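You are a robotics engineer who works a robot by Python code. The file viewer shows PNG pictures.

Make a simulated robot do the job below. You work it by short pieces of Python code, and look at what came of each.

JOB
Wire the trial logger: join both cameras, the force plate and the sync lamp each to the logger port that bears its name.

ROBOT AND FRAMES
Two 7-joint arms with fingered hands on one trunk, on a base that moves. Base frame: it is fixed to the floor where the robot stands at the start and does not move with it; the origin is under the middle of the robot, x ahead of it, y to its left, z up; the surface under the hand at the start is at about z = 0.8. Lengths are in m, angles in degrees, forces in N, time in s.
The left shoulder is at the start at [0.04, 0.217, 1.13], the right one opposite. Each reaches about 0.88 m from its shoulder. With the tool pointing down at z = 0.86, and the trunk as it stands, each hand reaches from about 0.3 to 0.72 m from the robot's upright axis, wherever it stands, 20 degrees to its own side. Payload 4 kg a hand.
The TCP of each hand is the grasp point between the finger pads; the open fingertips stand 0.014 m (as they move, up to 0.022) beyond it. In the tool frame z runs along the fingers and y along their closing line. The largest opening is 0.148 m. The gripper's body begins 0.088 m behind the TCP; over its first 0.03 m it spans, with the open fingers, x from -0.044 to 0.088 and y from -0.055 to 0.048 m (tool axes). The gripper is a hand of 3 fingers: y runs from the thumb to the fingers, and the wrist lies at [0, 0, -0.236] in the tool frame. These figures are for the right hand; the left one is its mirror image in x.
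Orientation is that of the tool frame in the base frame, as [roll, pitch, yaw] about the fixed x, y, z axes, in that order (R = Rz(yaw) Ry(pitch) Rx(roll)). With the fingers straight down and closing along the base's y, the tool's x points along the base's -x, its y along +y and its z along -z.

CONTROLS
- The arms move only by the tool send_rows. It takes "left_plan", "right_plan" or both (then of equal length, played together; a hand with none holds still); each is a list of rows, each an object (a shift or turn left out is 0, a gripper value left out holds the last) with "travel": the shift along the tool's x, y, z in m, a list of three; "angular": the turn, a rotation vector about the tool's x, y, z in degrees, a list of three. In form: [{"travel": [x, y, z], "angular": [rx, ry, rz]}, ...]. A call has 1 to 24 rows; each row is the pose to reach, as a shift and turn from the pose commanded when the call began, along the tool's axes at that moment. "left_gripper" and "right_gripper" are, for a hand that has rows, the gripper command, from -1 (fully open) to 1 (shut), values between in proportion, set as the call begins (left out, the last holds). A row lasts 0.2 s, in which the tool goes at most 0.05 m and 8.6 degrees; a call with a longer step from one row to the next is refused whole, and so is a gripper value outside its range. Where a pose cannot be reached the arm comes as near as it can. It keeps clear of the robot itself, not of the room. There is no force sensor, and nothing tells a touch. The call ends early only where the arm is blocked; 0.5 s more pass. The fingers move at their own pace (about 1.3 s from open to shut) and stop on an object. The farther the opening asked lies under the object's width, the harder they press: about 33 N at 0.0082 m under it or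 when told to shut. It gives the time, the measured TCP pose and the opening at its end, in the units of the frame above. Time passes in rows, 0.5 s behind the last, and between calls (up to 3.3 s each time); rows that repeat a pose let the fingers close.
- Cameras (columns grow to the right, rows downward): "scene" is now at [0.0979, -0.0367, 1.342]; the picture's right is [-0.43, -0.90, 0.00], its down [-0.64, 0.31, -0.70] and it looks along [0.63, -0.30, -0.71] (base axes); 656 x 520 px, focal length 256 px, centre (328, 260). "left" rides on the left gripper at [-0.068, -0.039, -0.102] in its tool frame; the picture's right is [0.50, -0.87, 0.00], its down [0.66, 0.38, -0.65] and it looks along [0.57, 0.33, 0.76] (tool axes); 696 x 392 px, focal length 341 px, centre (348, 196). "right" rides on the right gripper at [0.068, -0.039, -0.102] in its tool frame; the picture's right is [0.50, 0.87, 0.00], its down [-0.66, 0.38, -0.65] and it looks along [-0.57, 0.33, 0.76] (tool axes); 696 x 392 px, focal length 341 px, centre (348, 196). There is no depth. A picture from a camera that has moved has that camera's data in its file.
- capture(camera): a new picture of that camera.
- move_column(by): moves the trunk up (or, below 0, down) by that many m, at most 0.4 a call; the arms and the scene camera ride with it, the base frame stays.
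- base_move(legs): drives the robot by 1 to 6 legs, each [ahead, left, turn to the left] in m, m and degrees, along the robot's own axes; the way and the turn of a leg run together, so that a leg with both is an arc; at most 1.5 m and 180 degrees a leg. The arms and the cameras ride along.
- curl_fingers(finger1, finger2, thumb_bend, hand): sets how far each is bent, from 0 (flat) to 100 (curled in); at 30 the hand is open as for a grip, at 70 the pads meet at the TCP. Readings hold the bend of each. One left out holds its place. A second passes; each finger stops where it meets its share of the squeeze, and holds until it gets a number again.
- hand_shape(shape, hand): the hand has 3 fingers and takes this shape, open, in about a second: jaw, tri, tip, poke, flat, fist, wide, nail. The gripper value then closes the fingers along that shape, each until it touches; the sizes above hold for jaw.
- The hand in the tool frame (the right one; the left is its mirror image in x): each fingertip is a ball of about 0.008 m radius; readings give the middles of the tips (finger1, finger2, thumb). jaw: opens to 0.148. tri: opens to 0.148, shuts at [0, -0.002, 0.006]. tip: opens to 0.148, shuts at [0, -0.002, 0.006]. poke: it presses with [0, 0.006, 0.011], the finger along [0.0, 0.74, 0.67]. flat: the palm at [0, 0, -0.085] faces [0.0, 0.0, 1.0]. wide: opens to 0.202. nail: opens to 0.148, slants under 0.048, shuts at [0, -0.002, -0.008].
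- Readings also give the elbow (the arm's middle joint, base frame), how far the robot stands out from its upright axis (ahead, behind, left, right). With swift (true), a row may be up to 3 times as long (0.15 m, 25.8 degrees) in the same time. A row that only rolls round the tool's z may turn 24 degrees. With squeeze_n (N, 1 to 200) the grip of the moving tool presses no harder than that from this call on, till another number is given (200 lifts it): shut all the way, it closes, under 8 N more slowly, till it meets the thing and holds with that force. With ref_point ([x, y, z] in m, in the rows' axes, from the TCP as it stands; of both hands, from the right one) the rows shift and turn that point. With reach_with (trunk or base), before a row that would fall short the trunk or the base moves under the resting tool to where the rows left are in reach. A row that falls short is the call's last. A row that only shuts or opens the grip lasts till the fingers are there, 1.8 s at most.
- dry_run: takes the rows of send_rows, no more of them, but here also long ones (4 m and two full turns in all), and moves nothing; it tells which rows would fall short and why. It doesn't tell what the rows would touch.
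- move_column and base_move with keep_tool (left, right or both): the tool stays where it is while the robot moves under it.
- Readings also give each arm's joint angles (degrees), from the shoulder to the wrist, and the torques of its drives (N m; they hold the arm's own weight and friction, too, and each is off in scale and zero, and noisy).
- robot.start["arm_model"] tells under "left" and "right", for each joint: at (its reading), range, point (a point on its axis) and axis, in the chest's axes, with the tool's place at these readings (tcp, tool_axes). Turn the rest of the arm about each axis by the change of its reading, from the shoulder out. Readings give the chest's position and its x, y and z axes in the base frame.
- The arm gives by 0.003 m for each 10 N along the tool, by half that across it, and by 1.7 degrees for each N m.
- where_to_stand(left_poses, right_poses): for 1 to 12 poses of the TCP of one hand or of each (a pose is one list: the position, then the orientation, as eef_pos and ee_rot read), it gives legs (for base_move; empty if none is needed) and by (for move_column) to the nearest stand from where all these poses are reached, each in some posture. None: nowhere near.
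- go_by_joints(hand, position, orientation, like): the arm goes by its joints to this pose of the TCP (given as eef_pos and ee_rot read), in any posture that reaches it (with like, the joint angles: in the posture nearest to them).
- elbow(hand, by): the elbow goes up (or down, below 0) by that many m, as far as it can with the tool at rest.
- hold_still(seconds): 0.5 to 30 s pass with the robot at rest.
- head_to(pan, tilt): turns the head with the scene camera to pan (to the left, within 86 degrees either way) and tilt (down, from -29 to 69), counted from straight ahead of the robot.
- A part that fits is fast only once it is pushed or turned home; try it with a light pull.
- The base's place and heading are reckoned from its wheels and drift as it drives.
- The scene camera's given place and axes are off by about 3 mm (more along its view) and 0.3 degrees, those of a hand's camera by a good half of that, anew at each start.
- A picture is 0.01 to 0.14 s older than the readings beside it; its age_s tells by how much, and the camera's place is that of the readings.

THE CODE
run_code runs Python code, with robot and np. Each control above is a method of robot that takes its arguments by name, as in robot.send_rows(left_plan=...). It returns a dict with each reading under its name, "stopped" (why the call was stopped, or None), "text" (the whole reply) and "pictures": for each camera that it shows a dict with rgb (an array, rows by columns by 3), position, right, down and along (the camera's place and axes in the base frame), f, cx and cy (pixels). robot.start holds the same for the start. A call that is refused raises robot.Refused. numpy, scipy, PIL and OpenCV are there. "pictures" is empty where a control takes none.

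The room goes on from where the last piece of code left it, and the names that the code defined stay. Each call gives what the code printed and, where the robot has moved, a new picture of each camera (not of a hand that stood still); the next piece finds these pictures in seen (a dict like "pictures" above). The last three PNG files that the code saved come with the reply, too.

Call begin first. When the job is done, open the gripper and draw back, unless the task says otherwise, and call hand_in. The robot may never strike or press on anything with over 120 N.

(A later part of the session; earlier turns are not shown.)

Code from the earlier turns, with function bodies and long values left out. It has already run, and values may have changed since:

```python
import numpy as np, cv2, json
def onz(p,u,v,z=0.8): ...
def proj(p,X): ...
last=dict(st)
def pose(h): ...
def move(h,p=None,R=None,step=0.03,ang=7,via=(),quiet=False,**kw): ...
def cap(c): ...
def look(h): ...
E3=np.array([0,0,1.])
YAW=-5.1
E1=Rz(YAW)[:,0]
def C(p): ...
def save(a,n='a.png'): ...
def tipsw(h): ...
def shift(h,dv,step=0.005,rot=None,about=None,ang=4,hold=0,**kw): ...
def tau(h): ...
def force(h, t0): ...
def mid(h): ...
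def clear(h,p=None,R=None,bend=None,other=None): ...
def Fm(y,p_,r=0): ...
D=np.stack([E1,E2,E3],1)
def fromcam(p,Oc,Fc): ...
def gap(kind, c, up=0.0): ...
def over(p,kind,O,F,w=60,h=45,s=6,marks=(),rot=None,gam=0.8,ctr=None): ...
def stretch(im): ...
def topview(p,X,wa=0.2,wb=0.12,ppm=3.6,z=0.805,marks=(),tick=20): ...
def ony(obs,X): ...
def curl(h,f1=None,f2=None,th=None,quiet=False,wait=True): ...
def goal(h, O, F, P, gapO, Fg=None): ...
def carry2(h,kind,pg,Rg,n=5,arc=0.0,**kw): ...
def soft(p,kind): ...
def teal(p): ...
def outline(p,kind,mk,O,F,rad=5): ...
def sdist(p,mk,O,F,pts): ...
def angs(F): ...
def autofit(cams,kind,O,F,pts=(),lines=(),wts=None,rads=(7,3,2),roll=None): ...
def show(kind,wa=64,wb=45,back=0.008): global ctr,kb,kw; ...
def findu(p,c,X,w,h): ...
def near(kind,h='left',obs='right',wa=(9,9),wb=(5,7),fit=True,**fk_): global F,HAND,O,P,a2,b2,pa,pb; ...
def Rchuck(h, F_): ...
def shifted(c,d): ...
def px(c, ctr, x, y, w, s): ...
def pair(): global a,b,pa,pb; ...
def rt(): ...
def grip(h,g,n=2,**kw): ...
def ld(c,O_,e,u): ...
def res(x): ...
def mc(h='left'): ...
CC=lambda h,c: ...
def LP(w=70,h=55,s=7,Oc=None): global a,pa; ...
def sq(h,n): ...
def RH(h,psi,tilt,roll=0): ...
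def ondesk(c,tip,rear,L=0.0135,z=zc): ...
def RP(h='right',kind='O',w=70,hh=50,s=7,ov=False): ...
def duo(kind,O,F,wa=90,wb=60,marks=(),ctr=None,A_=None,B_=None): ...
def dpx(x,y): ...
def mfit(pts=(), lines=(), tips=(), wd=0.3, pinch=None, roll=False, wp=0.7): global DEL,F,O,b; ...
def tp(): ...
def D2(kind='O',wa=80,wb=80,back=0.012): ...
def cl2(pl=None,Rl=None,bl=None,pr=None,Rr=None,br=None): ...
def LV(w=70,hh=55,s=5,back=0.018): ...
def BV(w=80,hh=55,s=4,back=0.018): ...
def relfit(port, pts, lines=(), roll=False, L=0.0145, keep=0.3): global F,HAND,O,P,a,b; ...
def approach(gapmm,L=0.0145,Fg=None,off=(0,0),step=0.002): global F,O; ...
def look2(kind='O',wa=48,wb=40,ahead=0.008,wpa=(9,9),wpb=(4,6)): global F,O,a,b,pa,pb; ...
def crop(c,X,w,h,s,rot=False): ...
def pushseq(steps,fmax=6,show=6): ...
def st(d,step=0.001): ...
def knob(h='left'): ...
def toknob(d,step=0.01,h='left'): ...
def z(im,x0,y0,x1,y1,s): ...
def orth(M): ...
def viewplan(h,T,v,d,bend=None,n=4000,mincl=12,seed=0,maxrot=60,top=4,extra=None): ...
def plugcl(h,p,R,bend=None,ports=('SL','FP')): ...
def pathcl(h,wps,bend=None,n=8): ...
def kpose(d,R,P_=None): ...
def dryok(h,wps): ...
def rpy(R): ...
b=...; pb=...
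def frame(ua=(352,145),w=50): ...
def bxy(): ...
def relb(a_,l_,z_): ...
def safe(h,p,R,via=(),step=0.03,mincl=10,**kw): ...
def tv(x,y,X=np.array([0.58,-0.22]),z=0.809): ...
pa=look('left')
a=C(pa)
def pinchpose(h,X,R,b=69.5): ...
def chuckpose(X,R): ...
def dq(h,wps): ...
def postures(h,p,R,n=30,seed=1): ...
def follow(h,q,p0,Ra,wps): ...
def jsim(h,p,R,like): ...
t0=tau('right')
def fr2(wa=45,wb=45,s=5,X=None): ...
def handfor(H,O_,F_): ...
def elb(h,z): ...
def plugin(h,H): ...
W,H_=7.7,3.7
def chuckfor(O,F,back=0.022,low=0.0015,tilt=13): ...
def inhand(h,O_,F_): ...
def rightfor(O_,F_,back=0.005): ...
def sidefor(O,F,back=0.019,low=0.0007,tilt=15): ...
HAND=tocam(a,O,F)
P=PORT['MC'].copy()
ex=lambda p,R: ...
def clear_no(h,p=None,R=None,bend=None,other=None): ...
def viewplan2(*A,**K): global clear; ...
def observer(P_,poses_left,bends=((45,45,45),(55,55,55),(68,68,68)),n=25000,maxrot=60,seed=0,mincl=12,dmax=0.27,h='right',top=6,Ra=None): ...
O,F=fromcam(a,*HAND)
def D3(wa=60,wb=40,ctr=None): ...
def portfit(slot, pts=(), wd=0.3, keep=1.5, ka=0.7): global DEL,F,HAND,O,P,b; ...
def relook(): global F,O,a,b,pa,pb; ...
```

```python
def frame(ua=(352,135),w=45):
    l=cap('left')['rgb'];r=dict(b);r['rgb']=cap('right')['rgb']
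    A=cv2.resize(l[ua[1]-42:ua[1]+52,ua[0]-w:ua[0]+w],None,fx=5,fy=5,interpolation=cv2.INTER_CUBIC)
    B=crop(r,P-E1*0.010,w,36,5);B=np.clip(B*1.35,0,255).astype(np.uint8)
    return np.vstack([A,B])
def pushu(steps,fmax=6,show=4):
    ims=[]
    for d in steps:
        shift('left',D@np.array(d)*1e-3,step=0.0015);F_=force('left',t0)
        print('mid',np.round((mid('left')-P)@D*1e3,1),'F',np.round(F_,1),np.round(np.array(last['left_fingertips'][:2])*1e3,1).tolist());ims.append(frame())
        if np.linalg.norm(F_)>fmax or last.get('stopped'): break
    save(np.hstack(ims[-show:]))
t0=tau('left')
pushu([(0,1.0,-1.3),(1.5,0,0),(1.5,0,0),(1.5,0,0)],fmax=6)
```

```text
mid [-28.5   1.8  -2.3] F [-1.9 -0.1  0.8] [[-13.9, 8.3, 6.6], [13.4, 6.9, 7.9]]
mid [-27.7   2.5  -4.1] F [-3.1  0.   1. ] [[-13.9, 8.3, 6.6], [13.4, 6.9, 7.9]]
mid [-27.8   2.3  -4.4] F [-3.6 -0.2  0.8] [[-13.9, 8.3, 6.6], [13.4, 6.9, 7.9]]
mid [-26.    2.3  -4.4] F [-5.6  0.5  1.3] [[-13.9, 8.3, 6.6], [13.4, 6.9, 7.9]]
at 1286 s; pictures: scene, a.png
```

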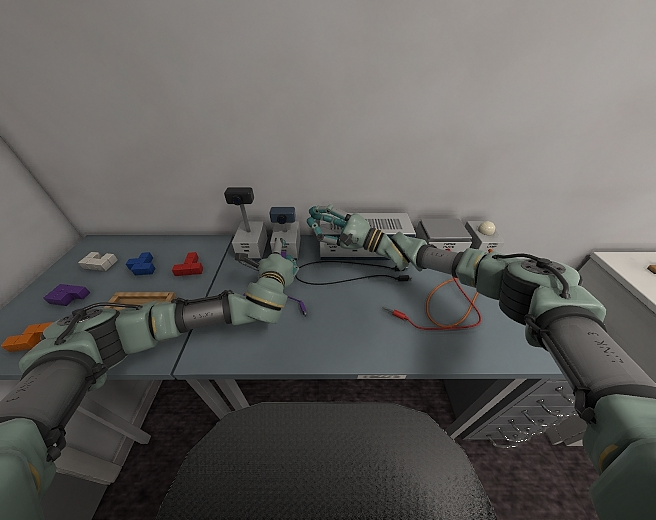

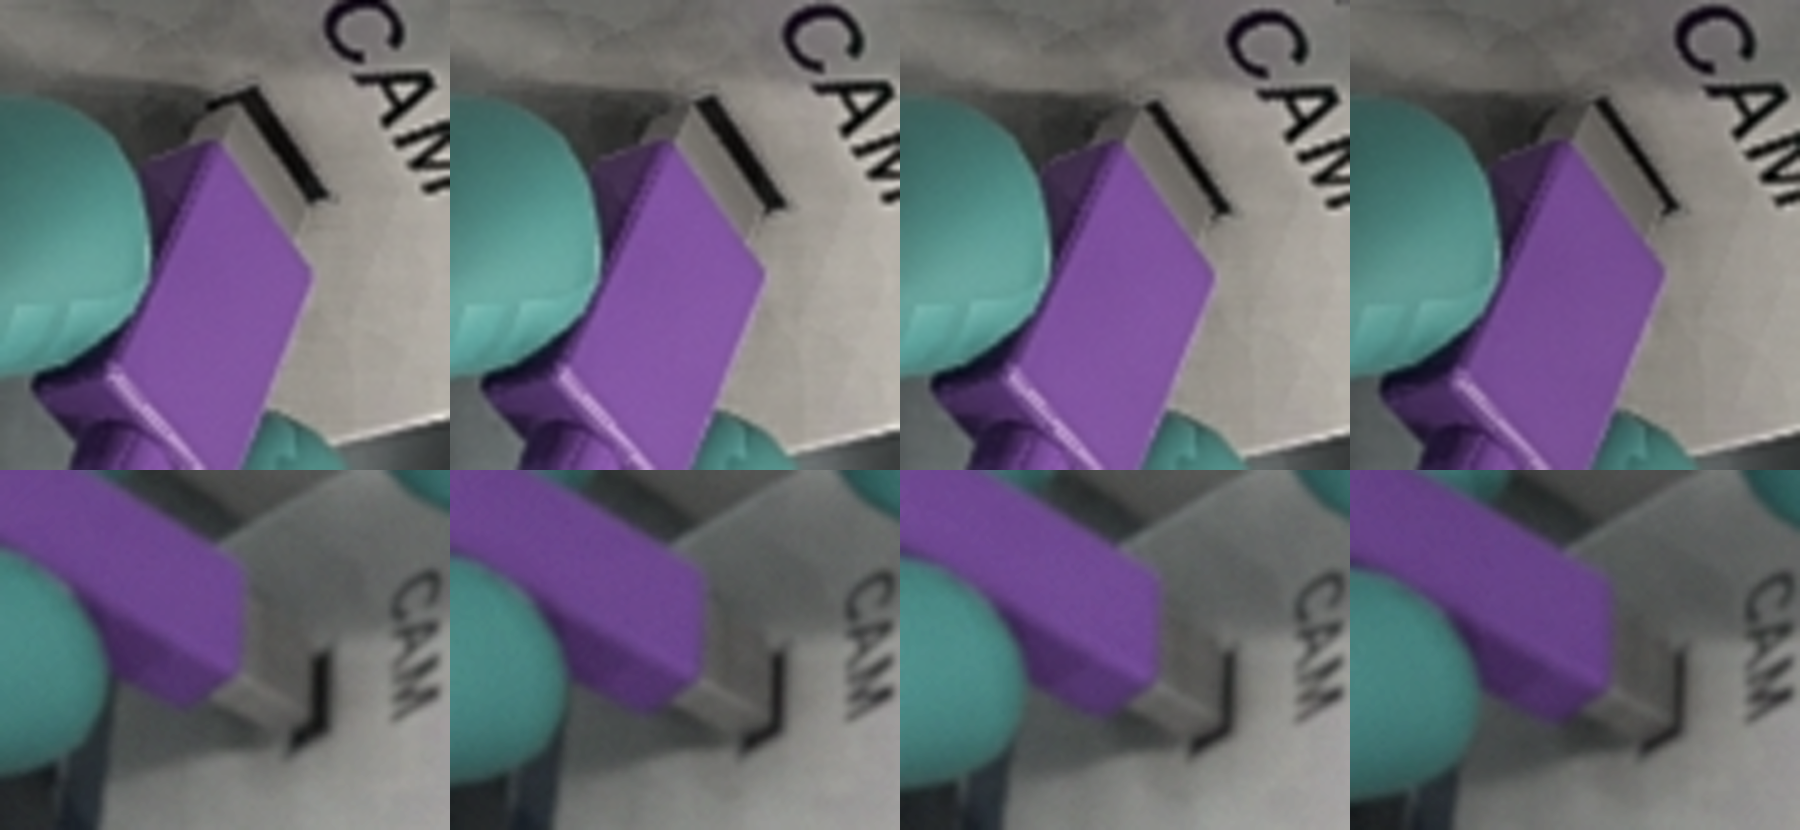

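```python
relook();D3(wa=48,wb=48)
```

```text
tip rel port [ 0.8  1.7 -0.7] [ 0.  -0.6 -1.2]
at 1287 s; pictures: scene, a.png
```

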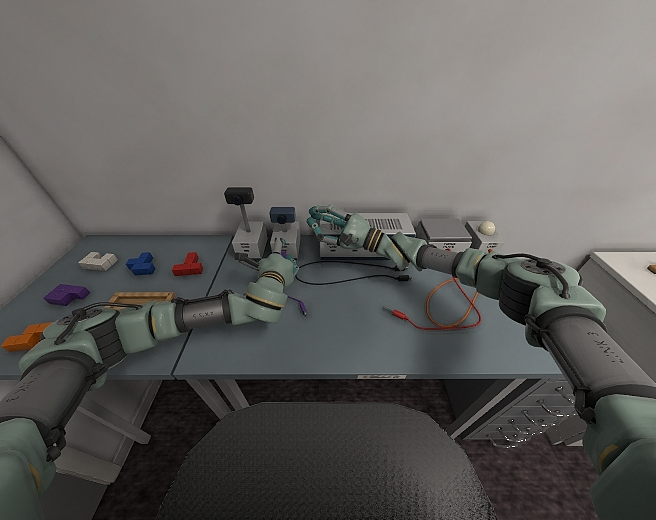

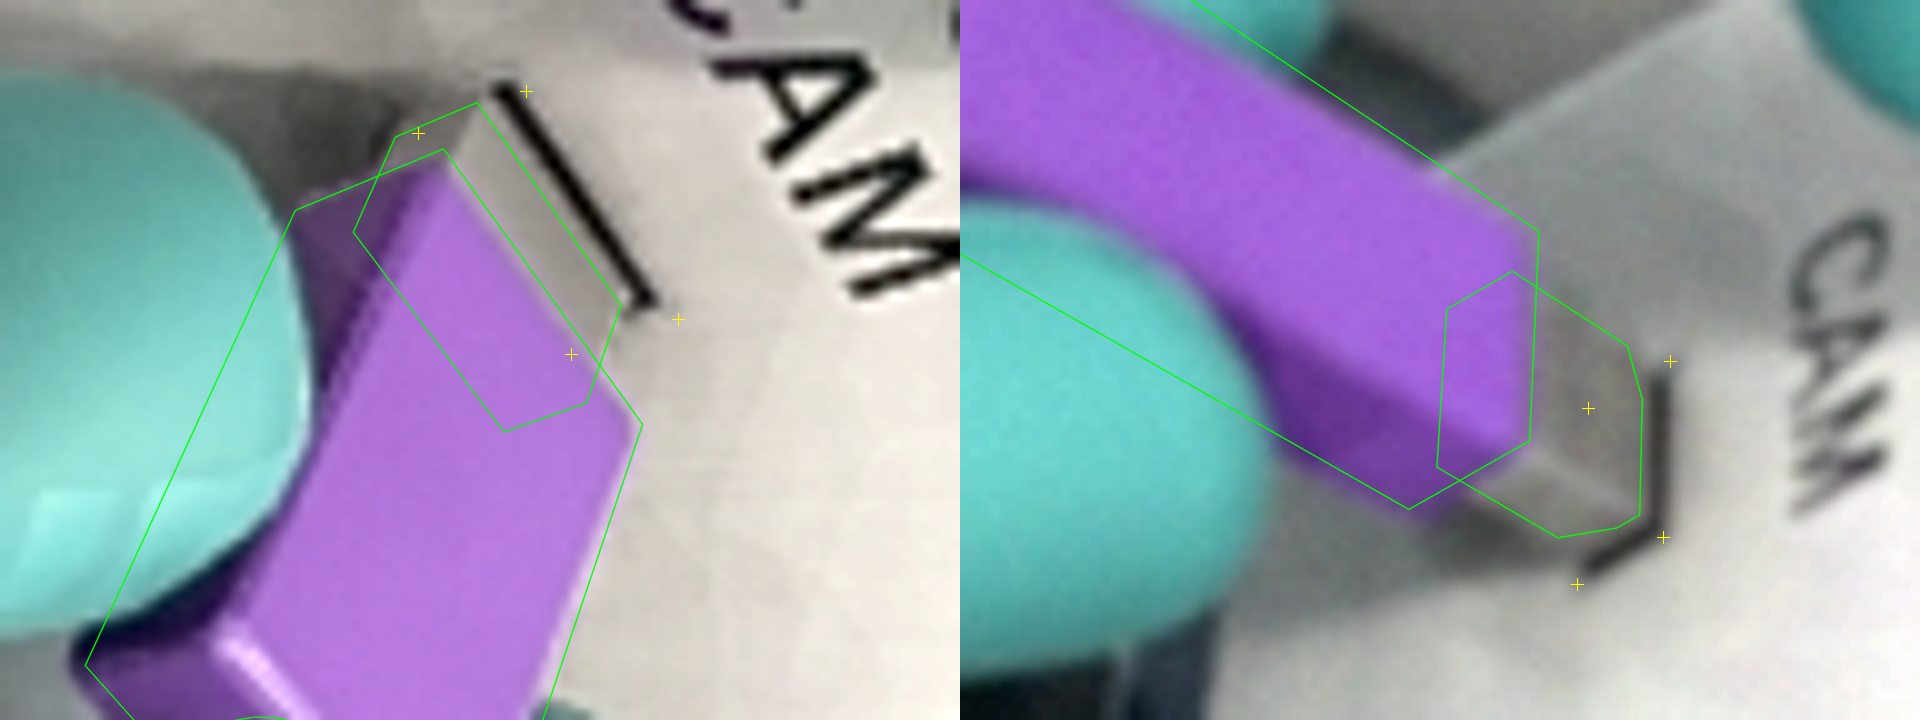

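```python
pushu([(1.5,-0.6,0.5),(1.5,0,0),(1.5,0,0),(1.5,0,0)],fmax=12)
```

```text
mid [-26.8   1.1  -3.3] F [-7.4  0.4  1. ] [[-13.5, 8.1, 6.1], [13.4, 6.9, 7.9]]
mid [-23.8   1.9  -1.8] F [-3.5 -0.1  0.1] [[-15.0, 5.6, 6.2], [12.1, 7.6, 5.5]]
mid [-23.2   6.1  -0.7] F [-4.7 -0.4  0.4] [[-18.4, 4.6, 8.0], [7.2, 7.3, 3.8]]
mid [-20.7   5.4  -0.6] F [-4.1 -1.  -0.5] [[-18.4, 4.6, 8.0], [7.0, 7.6, 4.2]]
at 1290 s; pictures: scene, left, a.png
```

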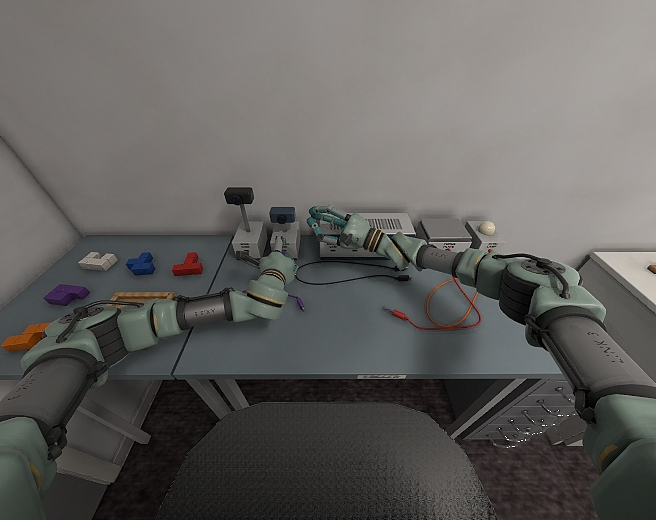

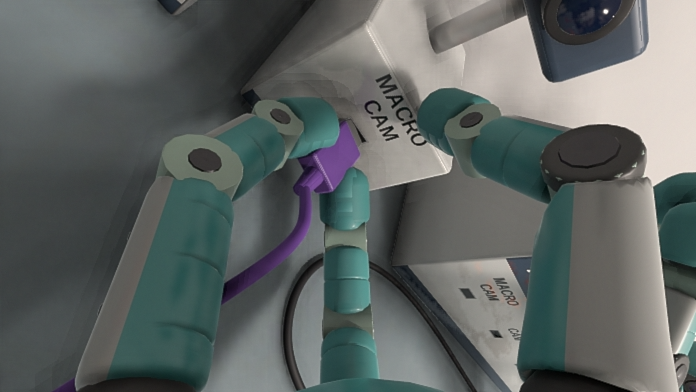

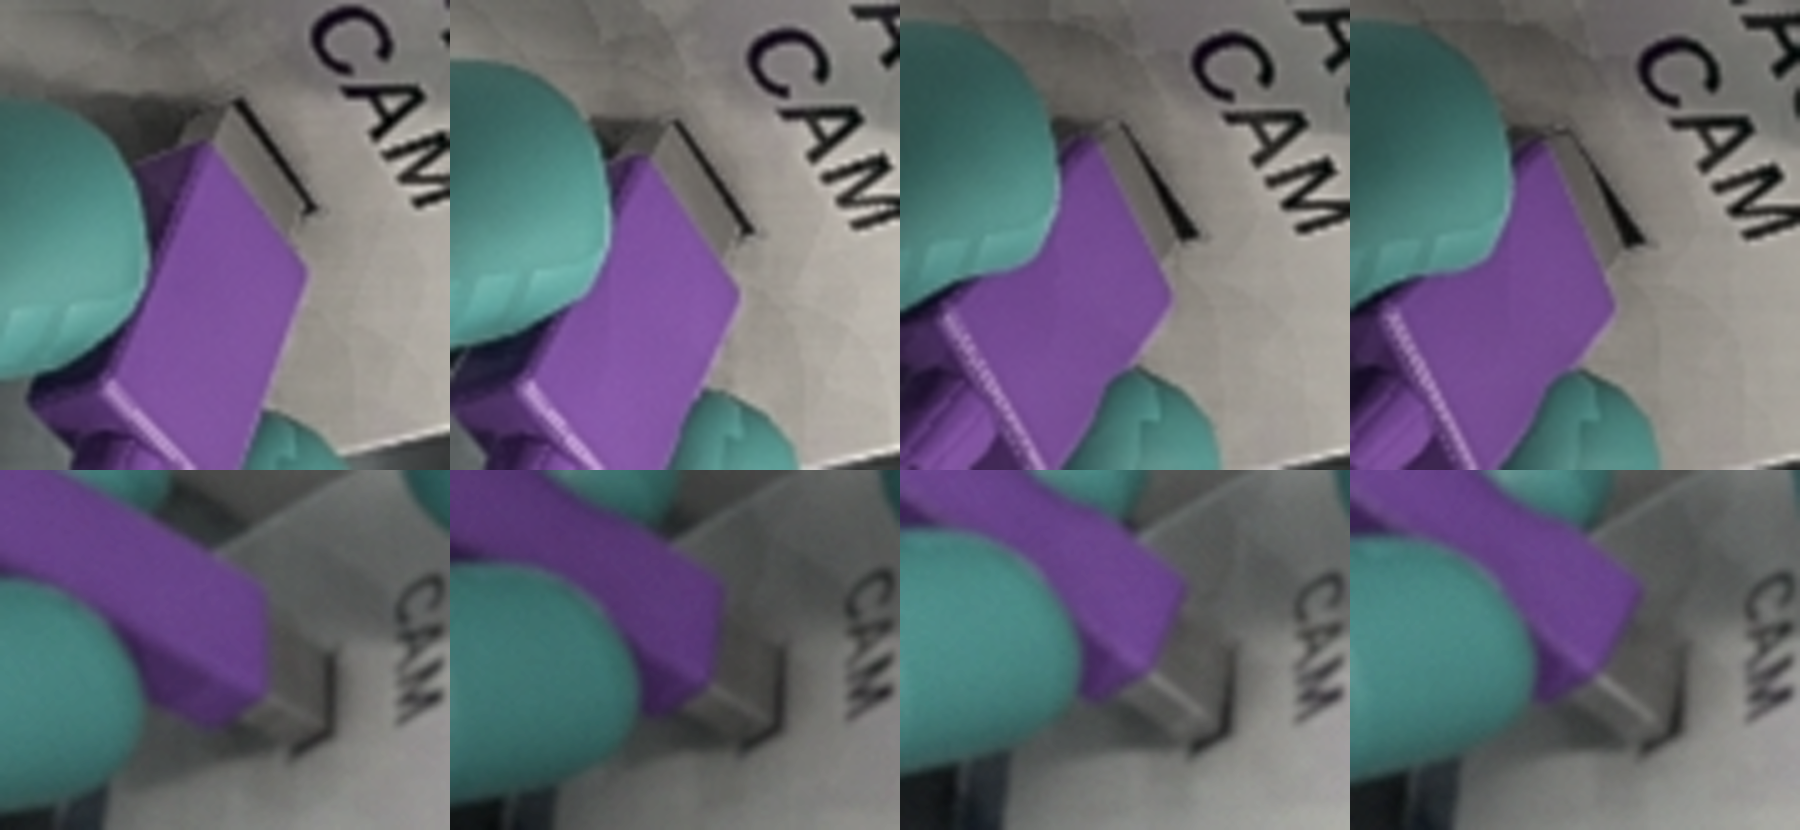

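```python
relook();D3(wa=60,wb=60,ctr=P-E1*0.016);print(last['left_fingertips'],last['left_bend'])
```

```text
tip rel port [ 5.4 -0.2 -0. ] [-0.1 -0.6 -1.3]
[[-0.0184, 0.0046, 0.008], [0.007, 0.0076, 0.0042], [-0.0001, -0.0348, 0.0064]] [64.0, 70.0, 55.0]
at 1290 s; pictures: scene, a.png
```

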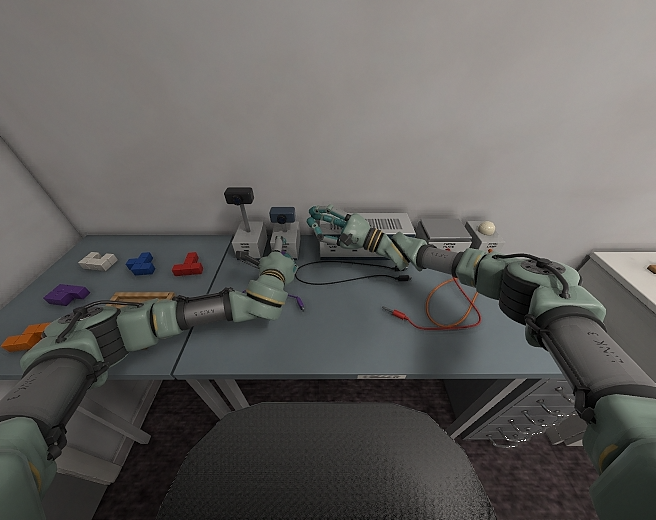

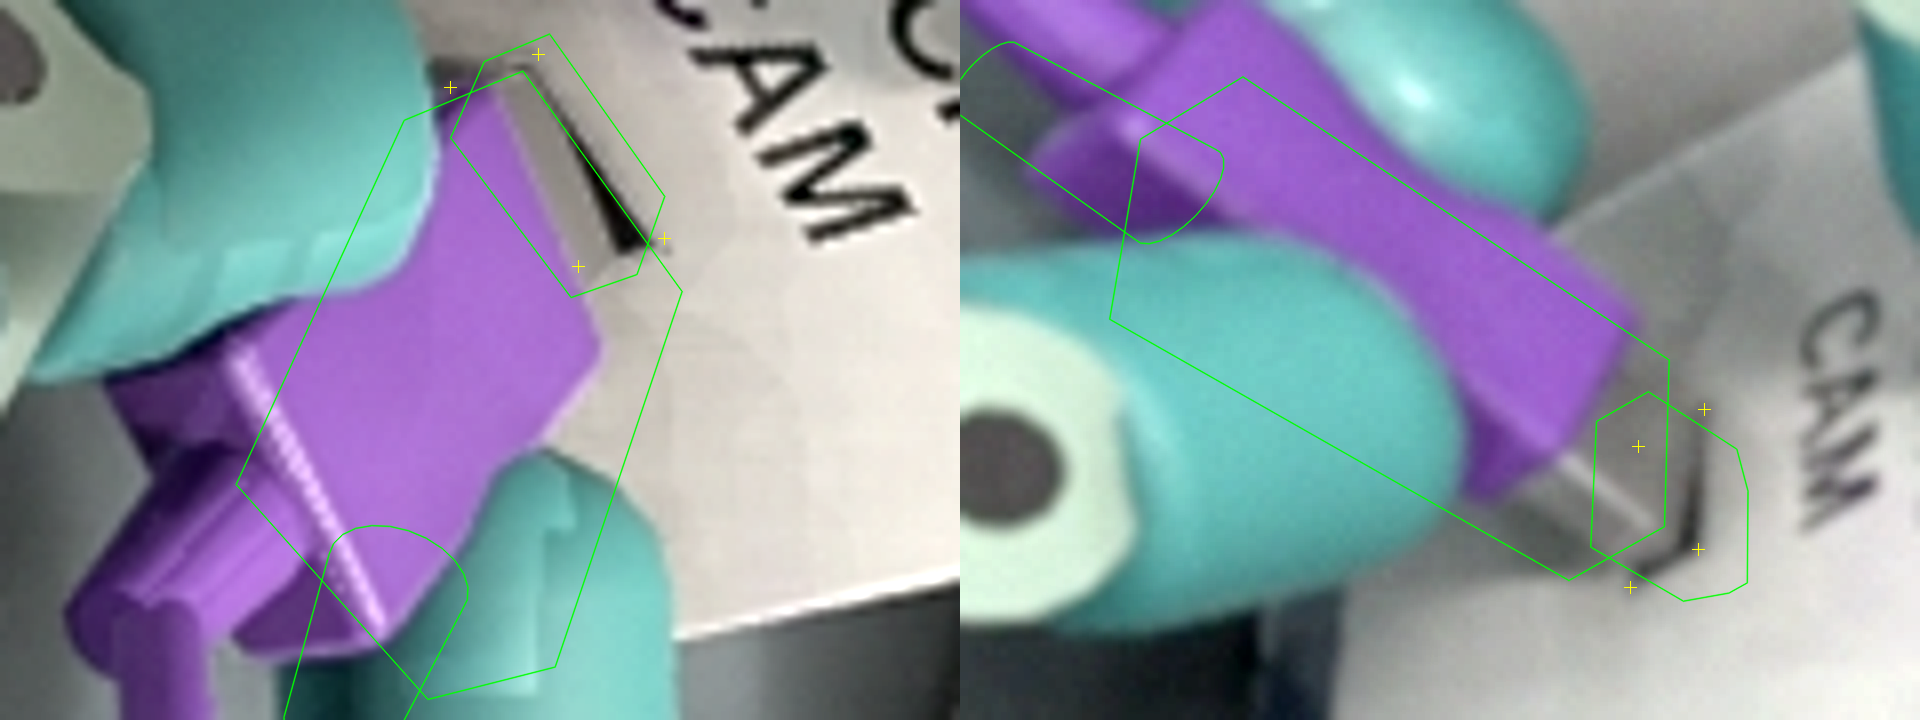

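```python
HAND0=HAND
portfit([(527,62,(1,1)),(655,243,(-1,1)),(1700,548,(-1,1)),(1628,587,(-1,-1))],
 [(495,92,(-.3,W,H_)),(602,345,(-.3,-W,H_)),(232,345,(-27.7,W,H_)),(385,640,(-27.7,-W,H_)),(103,382,(-27.7,W,-H_)),(245,655,(-27.7,-W,-H_)),
  (1552,455,(-.3,-W,H_)),(1480,502,(-.3,-W,-H_)),(1640,318,(-.3,W,H_)),(1128,122,(-27.7,-W,H_)),(1027,180,(-27.7,-W,-H_))],keep=0.05,ka=0.02,wd=1)
tp();D3(wa=60,wb=60,ctr=P-E1*0.016)
```

```text
res [ 0.1 -0.2 -0.1  0.2 -0.2  0.1  0.3 -0.1 -0.7 -0.6 -0.   0.4  0.2  0.8 -1.  -0.3  0.6 -0.5  1.  -0.1  1.3  0.3 -0.   0.2 -0.2  0.6 -1.4 -0.4  0.3 -0.7] 
d [-0.8 -0.2 -0.1] dP [-0.5  0.1 -0.4] dO [-4.3  2.2 -0.7] ypr [-13.6   1.4   4.9] tip rel port [ 1.4 -0.2  0.1]
right tips [[35.1, -73.3, 136.9], [46.3, -75.2, 120.5], [27.1, -70.7, 117.7]] 
left tips [[-13.9, 13.3, 0.4], [-12.6, -12.6, -0.0], [2.1, -0.2, 38.5]]
at 1290 s; pictures: a.png
```

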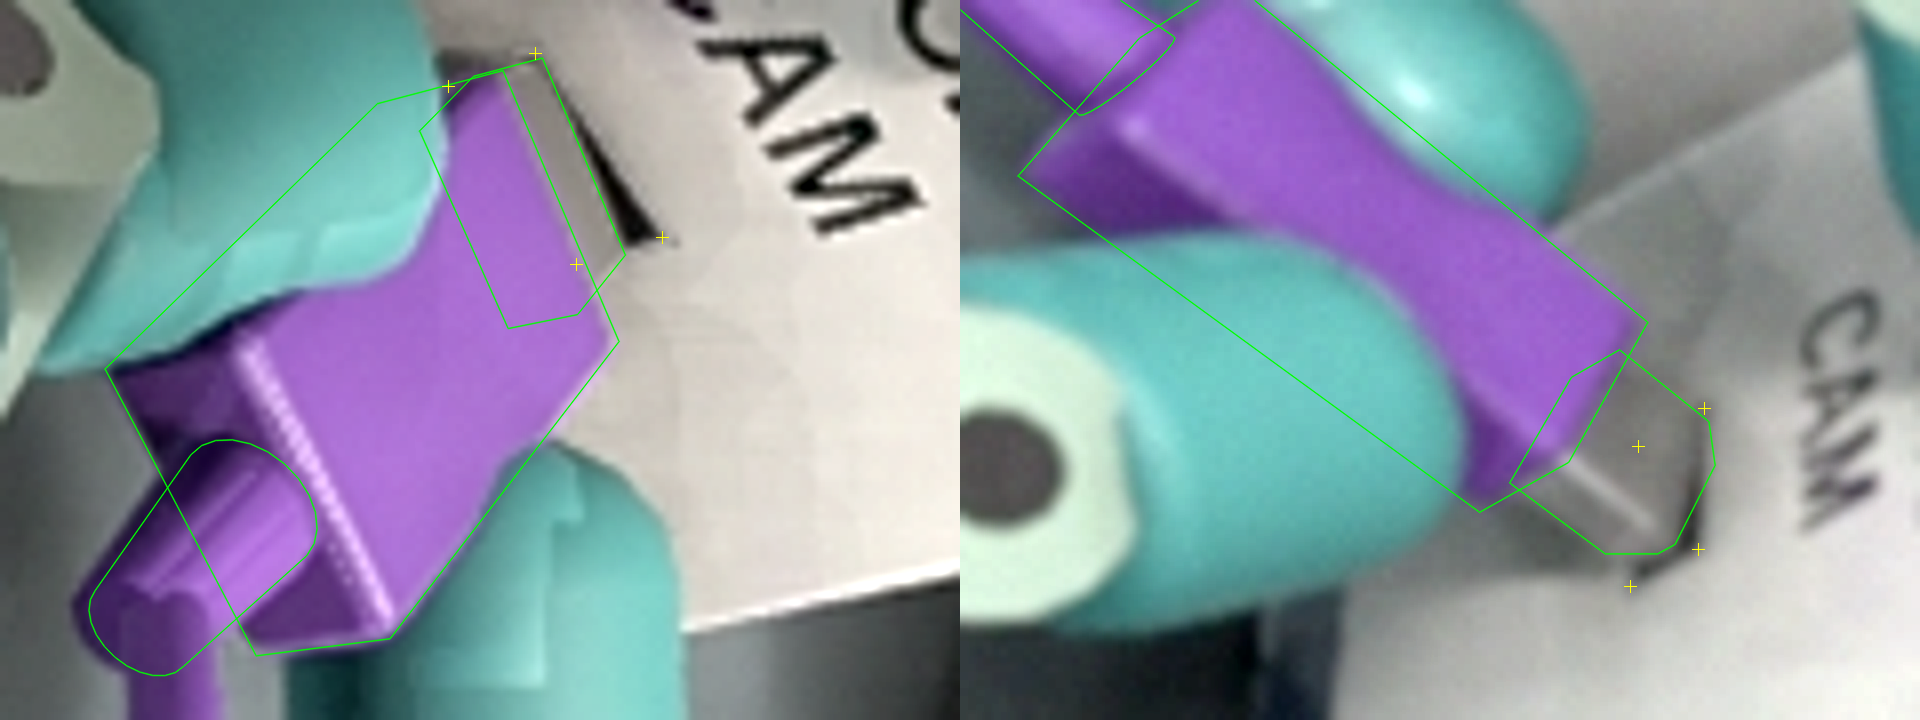

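```python
p_,R_=pose('left');print('cam in tool',np.round(R_.T@(np.array(pa['position'])-p_)*1e3,1))
pushu([(-2,0,0),(-2,0,0),(-3,0,0),(-4,0,0)],fmax=20)
pa=look('left');p_,R_=pose('left');print('cam in tool',np.round(R_.T@(np.array(pa['position'])-p_)*1e3,1))
```

```text
cam in tool [ -68.2  -39.4 -105.4]
mid [-20.5   5.6   0.1] F [-1.6 -2.1 -1.1] [[-18.4, 4.6, 8.0], [7.0, 7.6, 4.2]]
mid [-23.6   5.3   0.2] F [ 1.4 -0.9 -0.9] [[-16.7, 4.1, 8.1], [7.0, 7.6, 4.2]]
mid [-26.3   4.8   0.2] F [-1.4 -0.6  0.7] [[-16.7, 4.1, 8.1], [7.2, 7.7, 4.8]]
mid [-29.7   6.9   0.8] F [-1.8 -0.5  0.7] [[-16.7, 4.1, 8.1], [7.2, 7.7, 4.8]]
cam in tool [ -67.   -38.9 -104.7]
at 1294 s; pictures: scene, left, a.png
```

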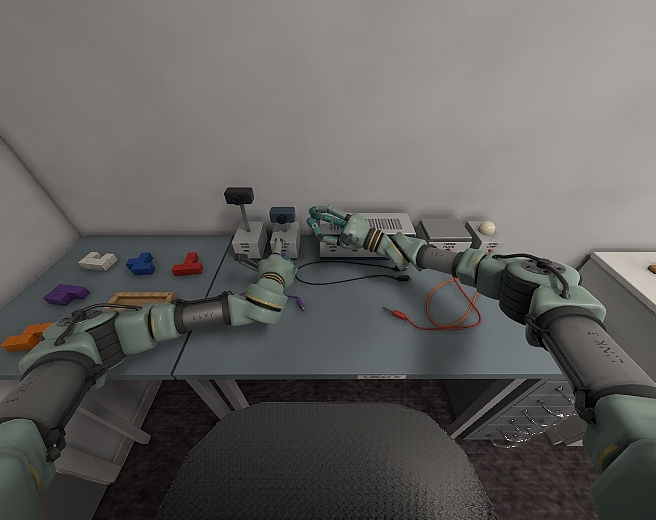

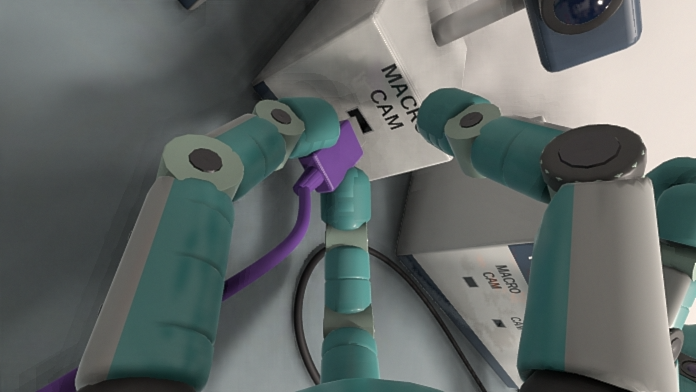

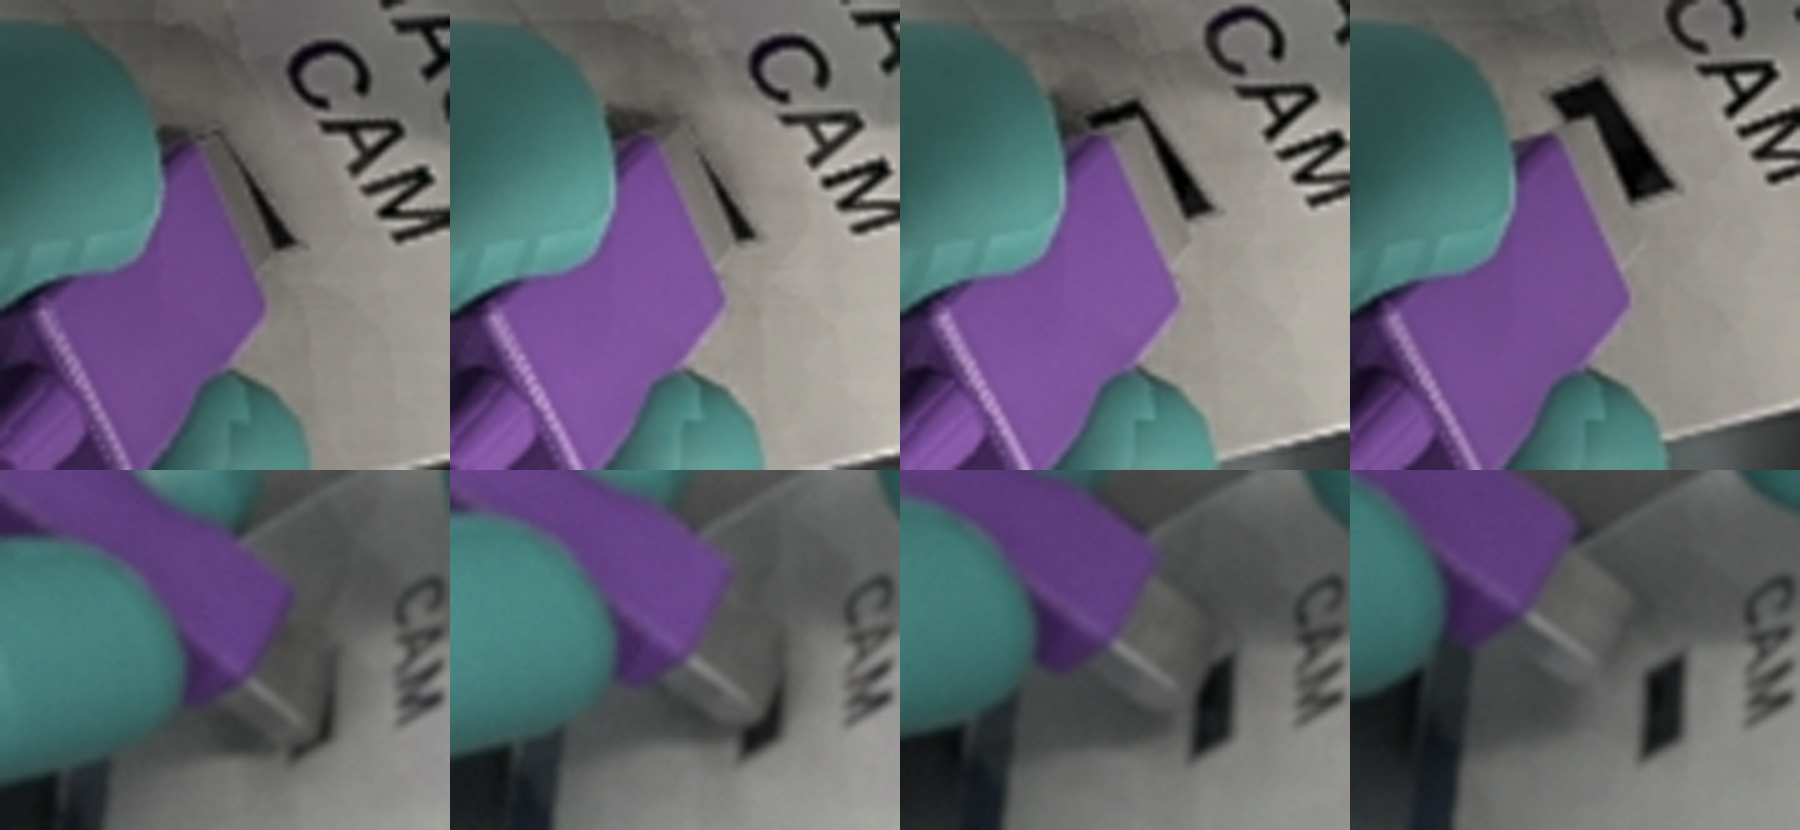

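```python
ims=[frame()]
for n,v in ((26,67.0),(36,67.5),(50,68.0)):
    sq('left',n);curl('left',v,v);ims.append(frame())
    T_=np.array(last['left_fingertips'][:2]);print('   dist',np.round(np.linalg.norm(T_[0]-T_[1])*1e3,1))
    if abs(T_[0,1]-T_[1,1])>0.0055 or np.linalg.norm(T_[0]-T_[1])<0.0225: break
save(np.hstack(ims))
```

```text
bend [67.0, 67.0, 55.0] tips [[-11.8, 7.0, 6.4], [11.5, 6.8, 5.5], [-0.1, -34.8, 6.4]]
   dist 23.3
bend [67.0, 67.0, 55.0] tips [[-11.8, 7.0, 6.4], [11.5, 6.8, 5.5], [-0.1, -34.8, 6.4]]
   dist 23.3
bend [68.0, 68.0, 55.0] tips [[-9.8, 5.7, 5.9], [9.7, 6.2, 5.8], [-0.1, -34.8, 6.4]]
   dist 19.5
at 1300 s; pictures: scene, a.png
```

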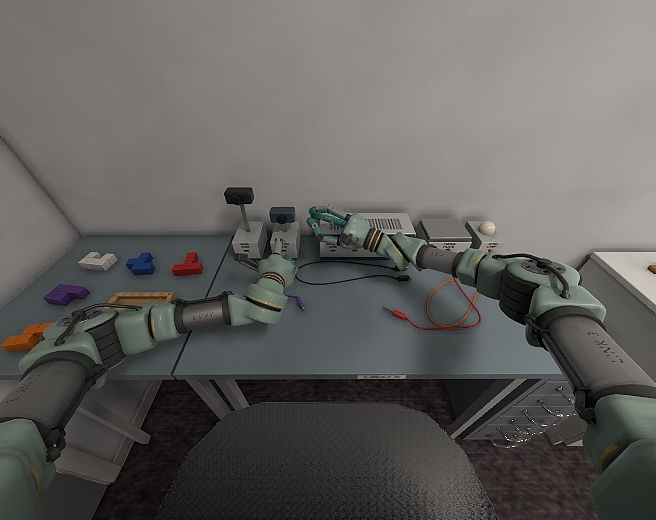

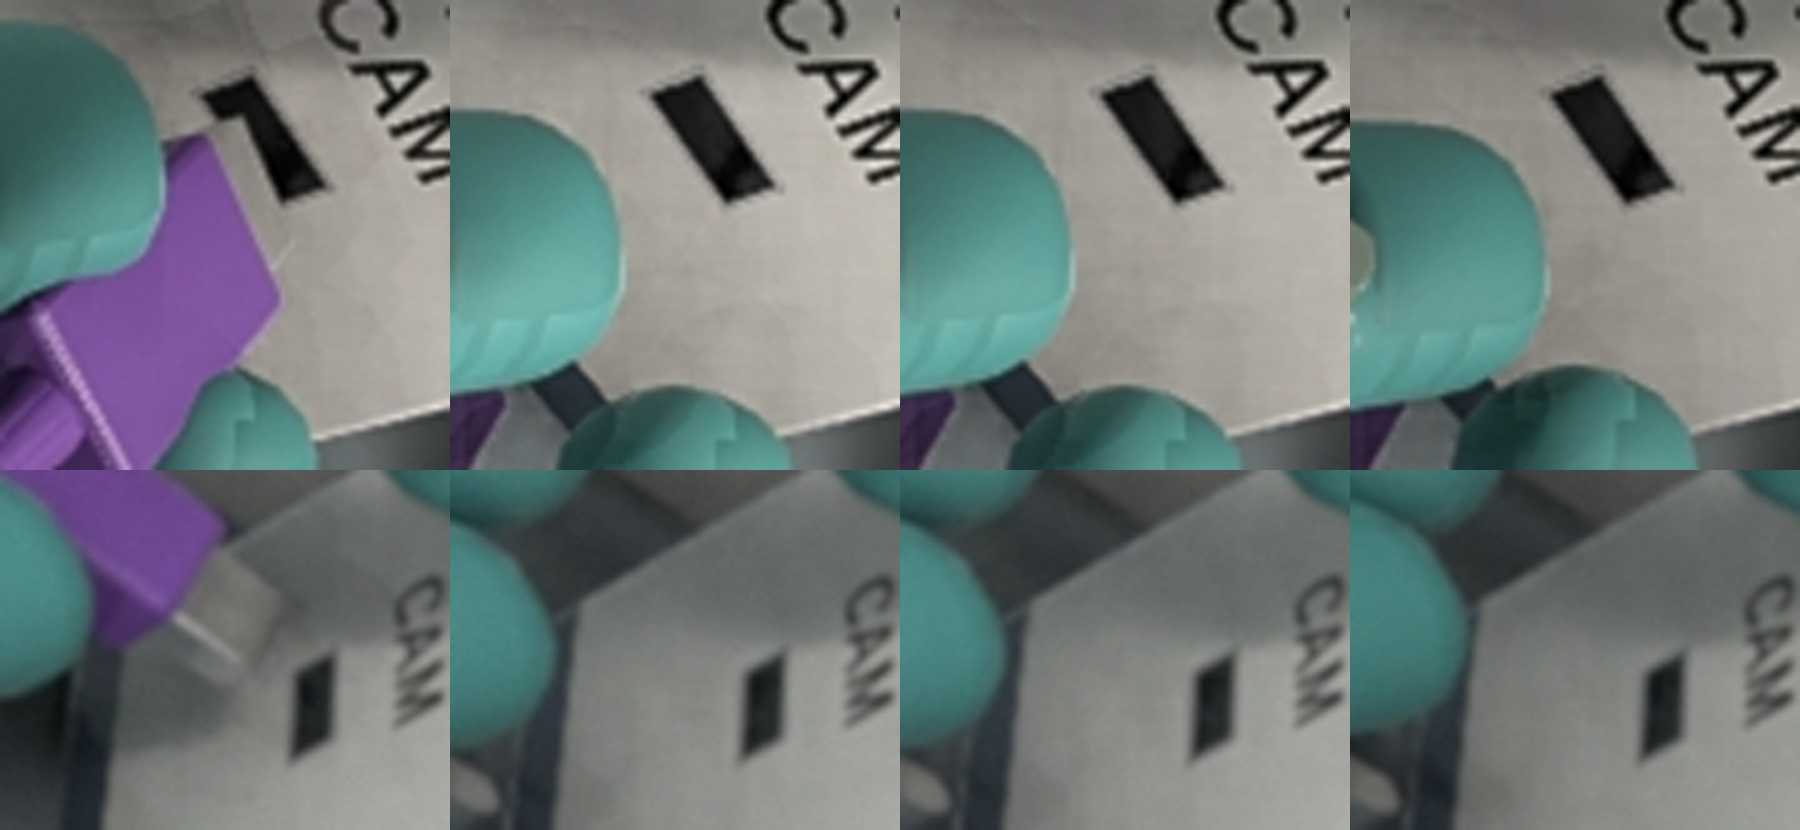

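```python
curl('left',58,58,55)
shift('left',D@np.array([-0.015,0,0.05]),step=0.008)
p_,R_=pose('left')
safe('left',p_+D@np.array([-0.03,0.03,0.04]),RH('left',-10,35),step=0.015)
pa=look('left');a=C(pa);save(a['rgb'],'l.png');print(last['left_elbow'])
```

```text
bend [57.0, 57.0, 55.0] tips [[-26.9, 16.3, 6.5], [28.2, 16.2, 5.7], [-0.5, -35.8, 5.7]]
left at [0.6331 0.064  0.9377] err mm [-1.4  1.9  1.5] deg [-0.4 -0.3  0. ] q [73.8, 44.6, -75.8, 122.4, 57.1, -89.7, -84.4]
[0.3669, 0.3837, 1.0377]
at 1306 s; pictures: scene, left, l.png
```

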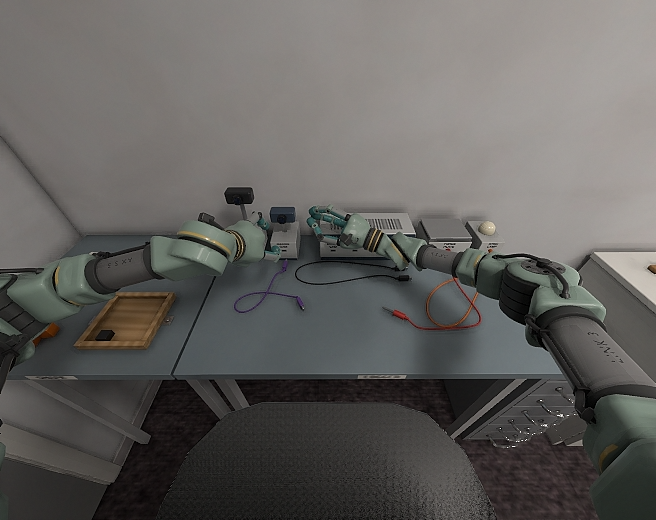

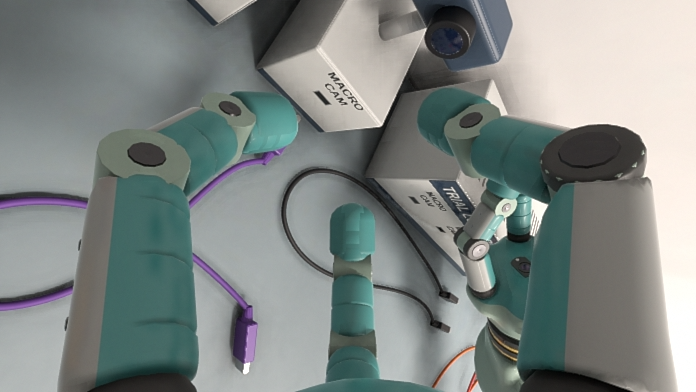

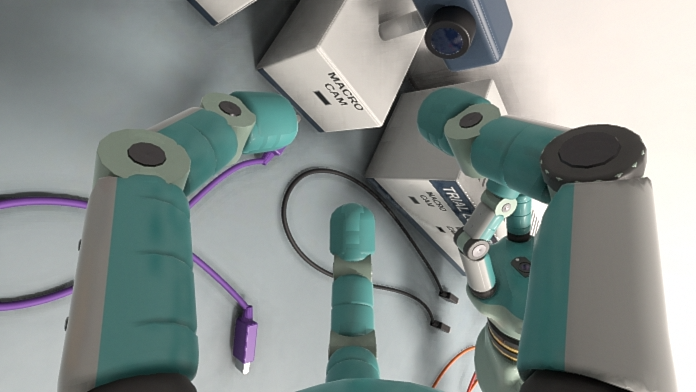

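```python
p_,R_=pose('right');safe('right',p_+np.array([-0.12,-0.08,0.03]),R_,step=0.02)
s=cap('scene');X1=onz(s,284,265,0.805);print(X1,(X1-P)@D*1e3)
Rv=RH('left',0,38);safe('left',X1-Rv[:,2]*0.045-E1*0.005+E3*0.012,Rv,step=0.012)
pa=look('left');a=C(pa);save(crop(a,X1,70,50,7),'b.png')
```

```text
right at [ 0.5834 -0.1465  0.9845] err mm [-2.1  0.8 -1.9] deg [ 0.   0.1 -0.3] q [72.7, 47.9, -94.1, 100.2, -123.0, -29.6, -92.8]
[0.6901 0.03   0.805 ] [-21.3548   2.5175 -35.1582]
left at [0.6511 0.0335 0.8452] err mm [ 1.3 -0.1  0.5] deg [ 0.  -0.  -0.1] q [65.9, 33.3, -79.7, 111.2, 49.0, -97.2, -72.6]
at 1311 s; pictures: scene, right, left, b.png
```

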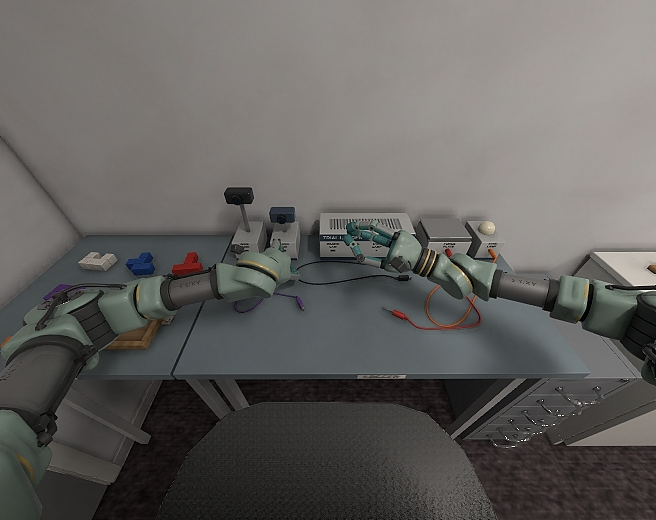

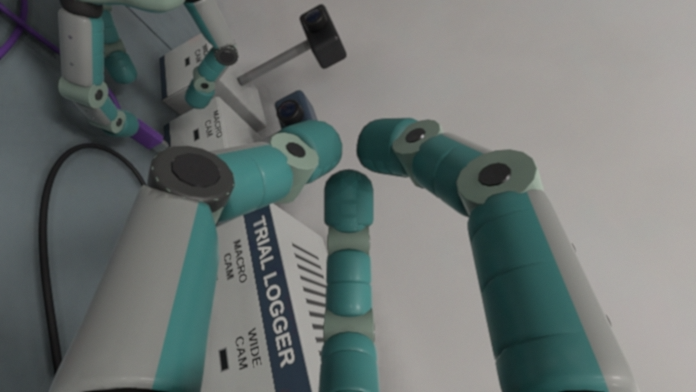

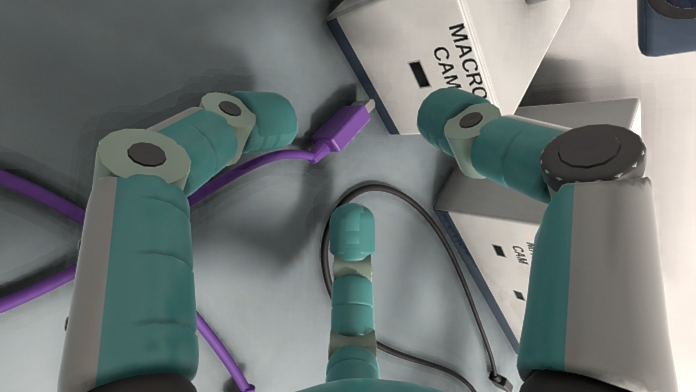

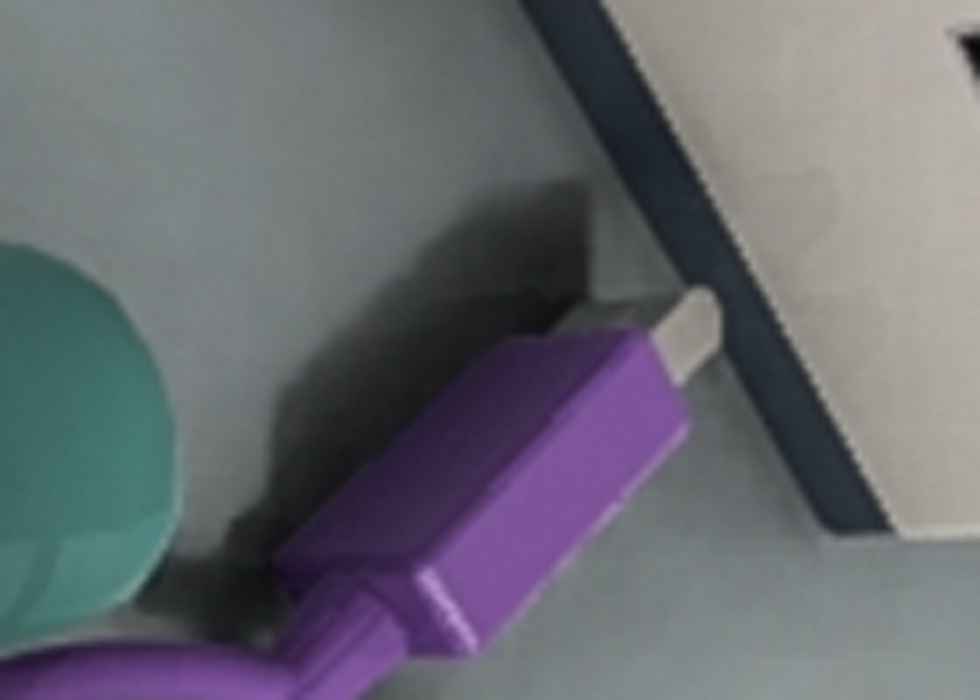

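```python
def cropuv(c,X,w,h,s,x,y):
    u=np.round(proj(c,X)).astype(int);return np.array([u[0]-w+(x+.5)/s-.5,u[1]-h+(y+.5)/s-.5])
def edgefit(c,top,z=0.8167):
    # top: front-left, front-right, rear-left, rear-right pixels of the upper narrow face
    Q=[onz(c,*u,z) for u in top];f=(Q[0]+Q[1])/2;r=(Q[2]+Q[3])/2;e=f-r;n=np.linalg.norm(e)
    print('len',round(n*1e3,1),'width',round(np.linalg.norm(Q[0]-Q[1])*1e3,1));y=np.degrees(np.arctan2(e[1],e[0]))-YAW
    return (f+r)/2+e/n*0.014-E3*0.0077,Fm(y,0,-90)
O,F=edgefit(a,[cropuv(a,X1,70,50,7,*u) for u in [(645,332),(692,420),(418,570),(475,655)]]);print((O-P)@D*1e3,angs(F))
yaw_=angs(F)[0];Rp=RH('left',yaw_,30);pk=pinchpose('left',O-F[:,0]*0.020+E3*0.001,Rp,68)
curl('left',64,64,62)
print(clear('left',pk,Rp),clear('left',pk+E1*0.008,Rp))
```

```text
len 26.7 width 7.5
[-17.82    -3.2759 -31.1582] [ -4.892  -0.    -90.   ]
bend [64.0, 64.0, 62.0] tips [[-16.0, 8.8, 6.1], [16.8, 9.8, 6.4], [-0.2, -22.7, 5.9]]
{'desk': -6, 'MC': 16, 'other': 150} {'desk': -6, 'MC': 8, 'other': 150}
at 1313 s; pictures: scene, left
```

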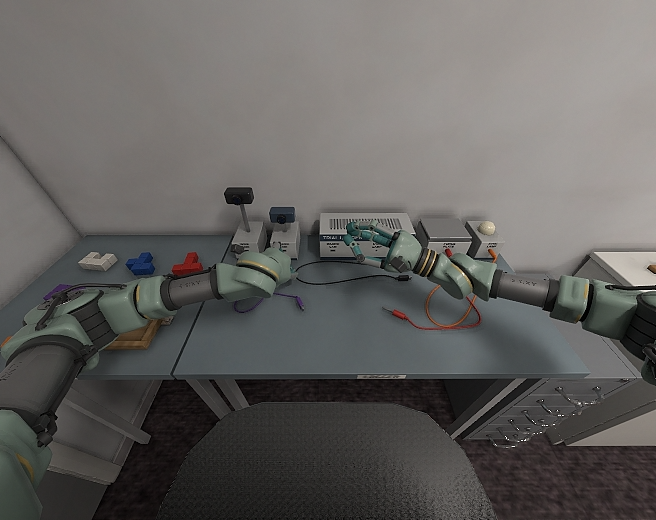

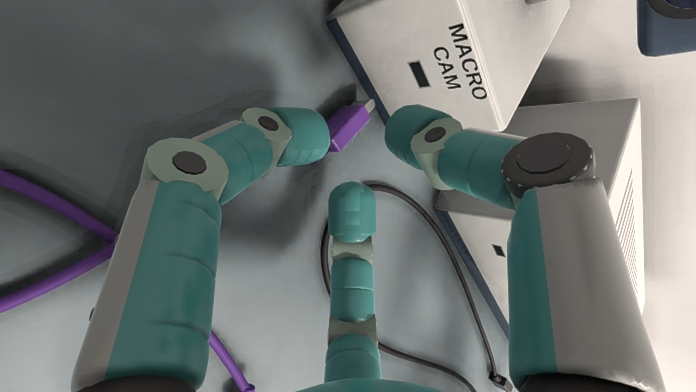

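```python
Rp=RH('left',yaw_,40);pk=pinchpose('left',O-F[:,0]*0.019+E3*0.001,Rp,68);print(clear('left',pk,Rp))
w=[(pk-Rp[:,2]*0.012+E3*0.012,Rp),(pk+E3*0.004,Rp)]
if dryok('left',w): move('left',*w[1],via=w[:1],step=0.005)
pa=look('left');a=C(pa)
save(over(a,'U',O,F,w=70,h=50,s=7,marks=list(tipsw('left')),ctr=O-F[:,0]*0.015,rot=False),'b.png');print(np.round((tipsw('left')-O)@Fm(yaw_,0,0)*1e3,1))
```

```text
{'desk': -5, 'MC': 11, 'other': 141}
left at [0.6751 0.0277 0.821 ] err mm [ 1.6  0.3 -1.3] deg [0.2 0.1 0.1] q [66.3, 33.0, -81.0, 103.6, 47.1, -84.3, -83.2]
[[-19.4  16.5   1.5]
 [-19.8 -16.3   0.4]
 [  0.7   0.7  25.7]]
at 1316 s; pictures: scene, left, b.png
```

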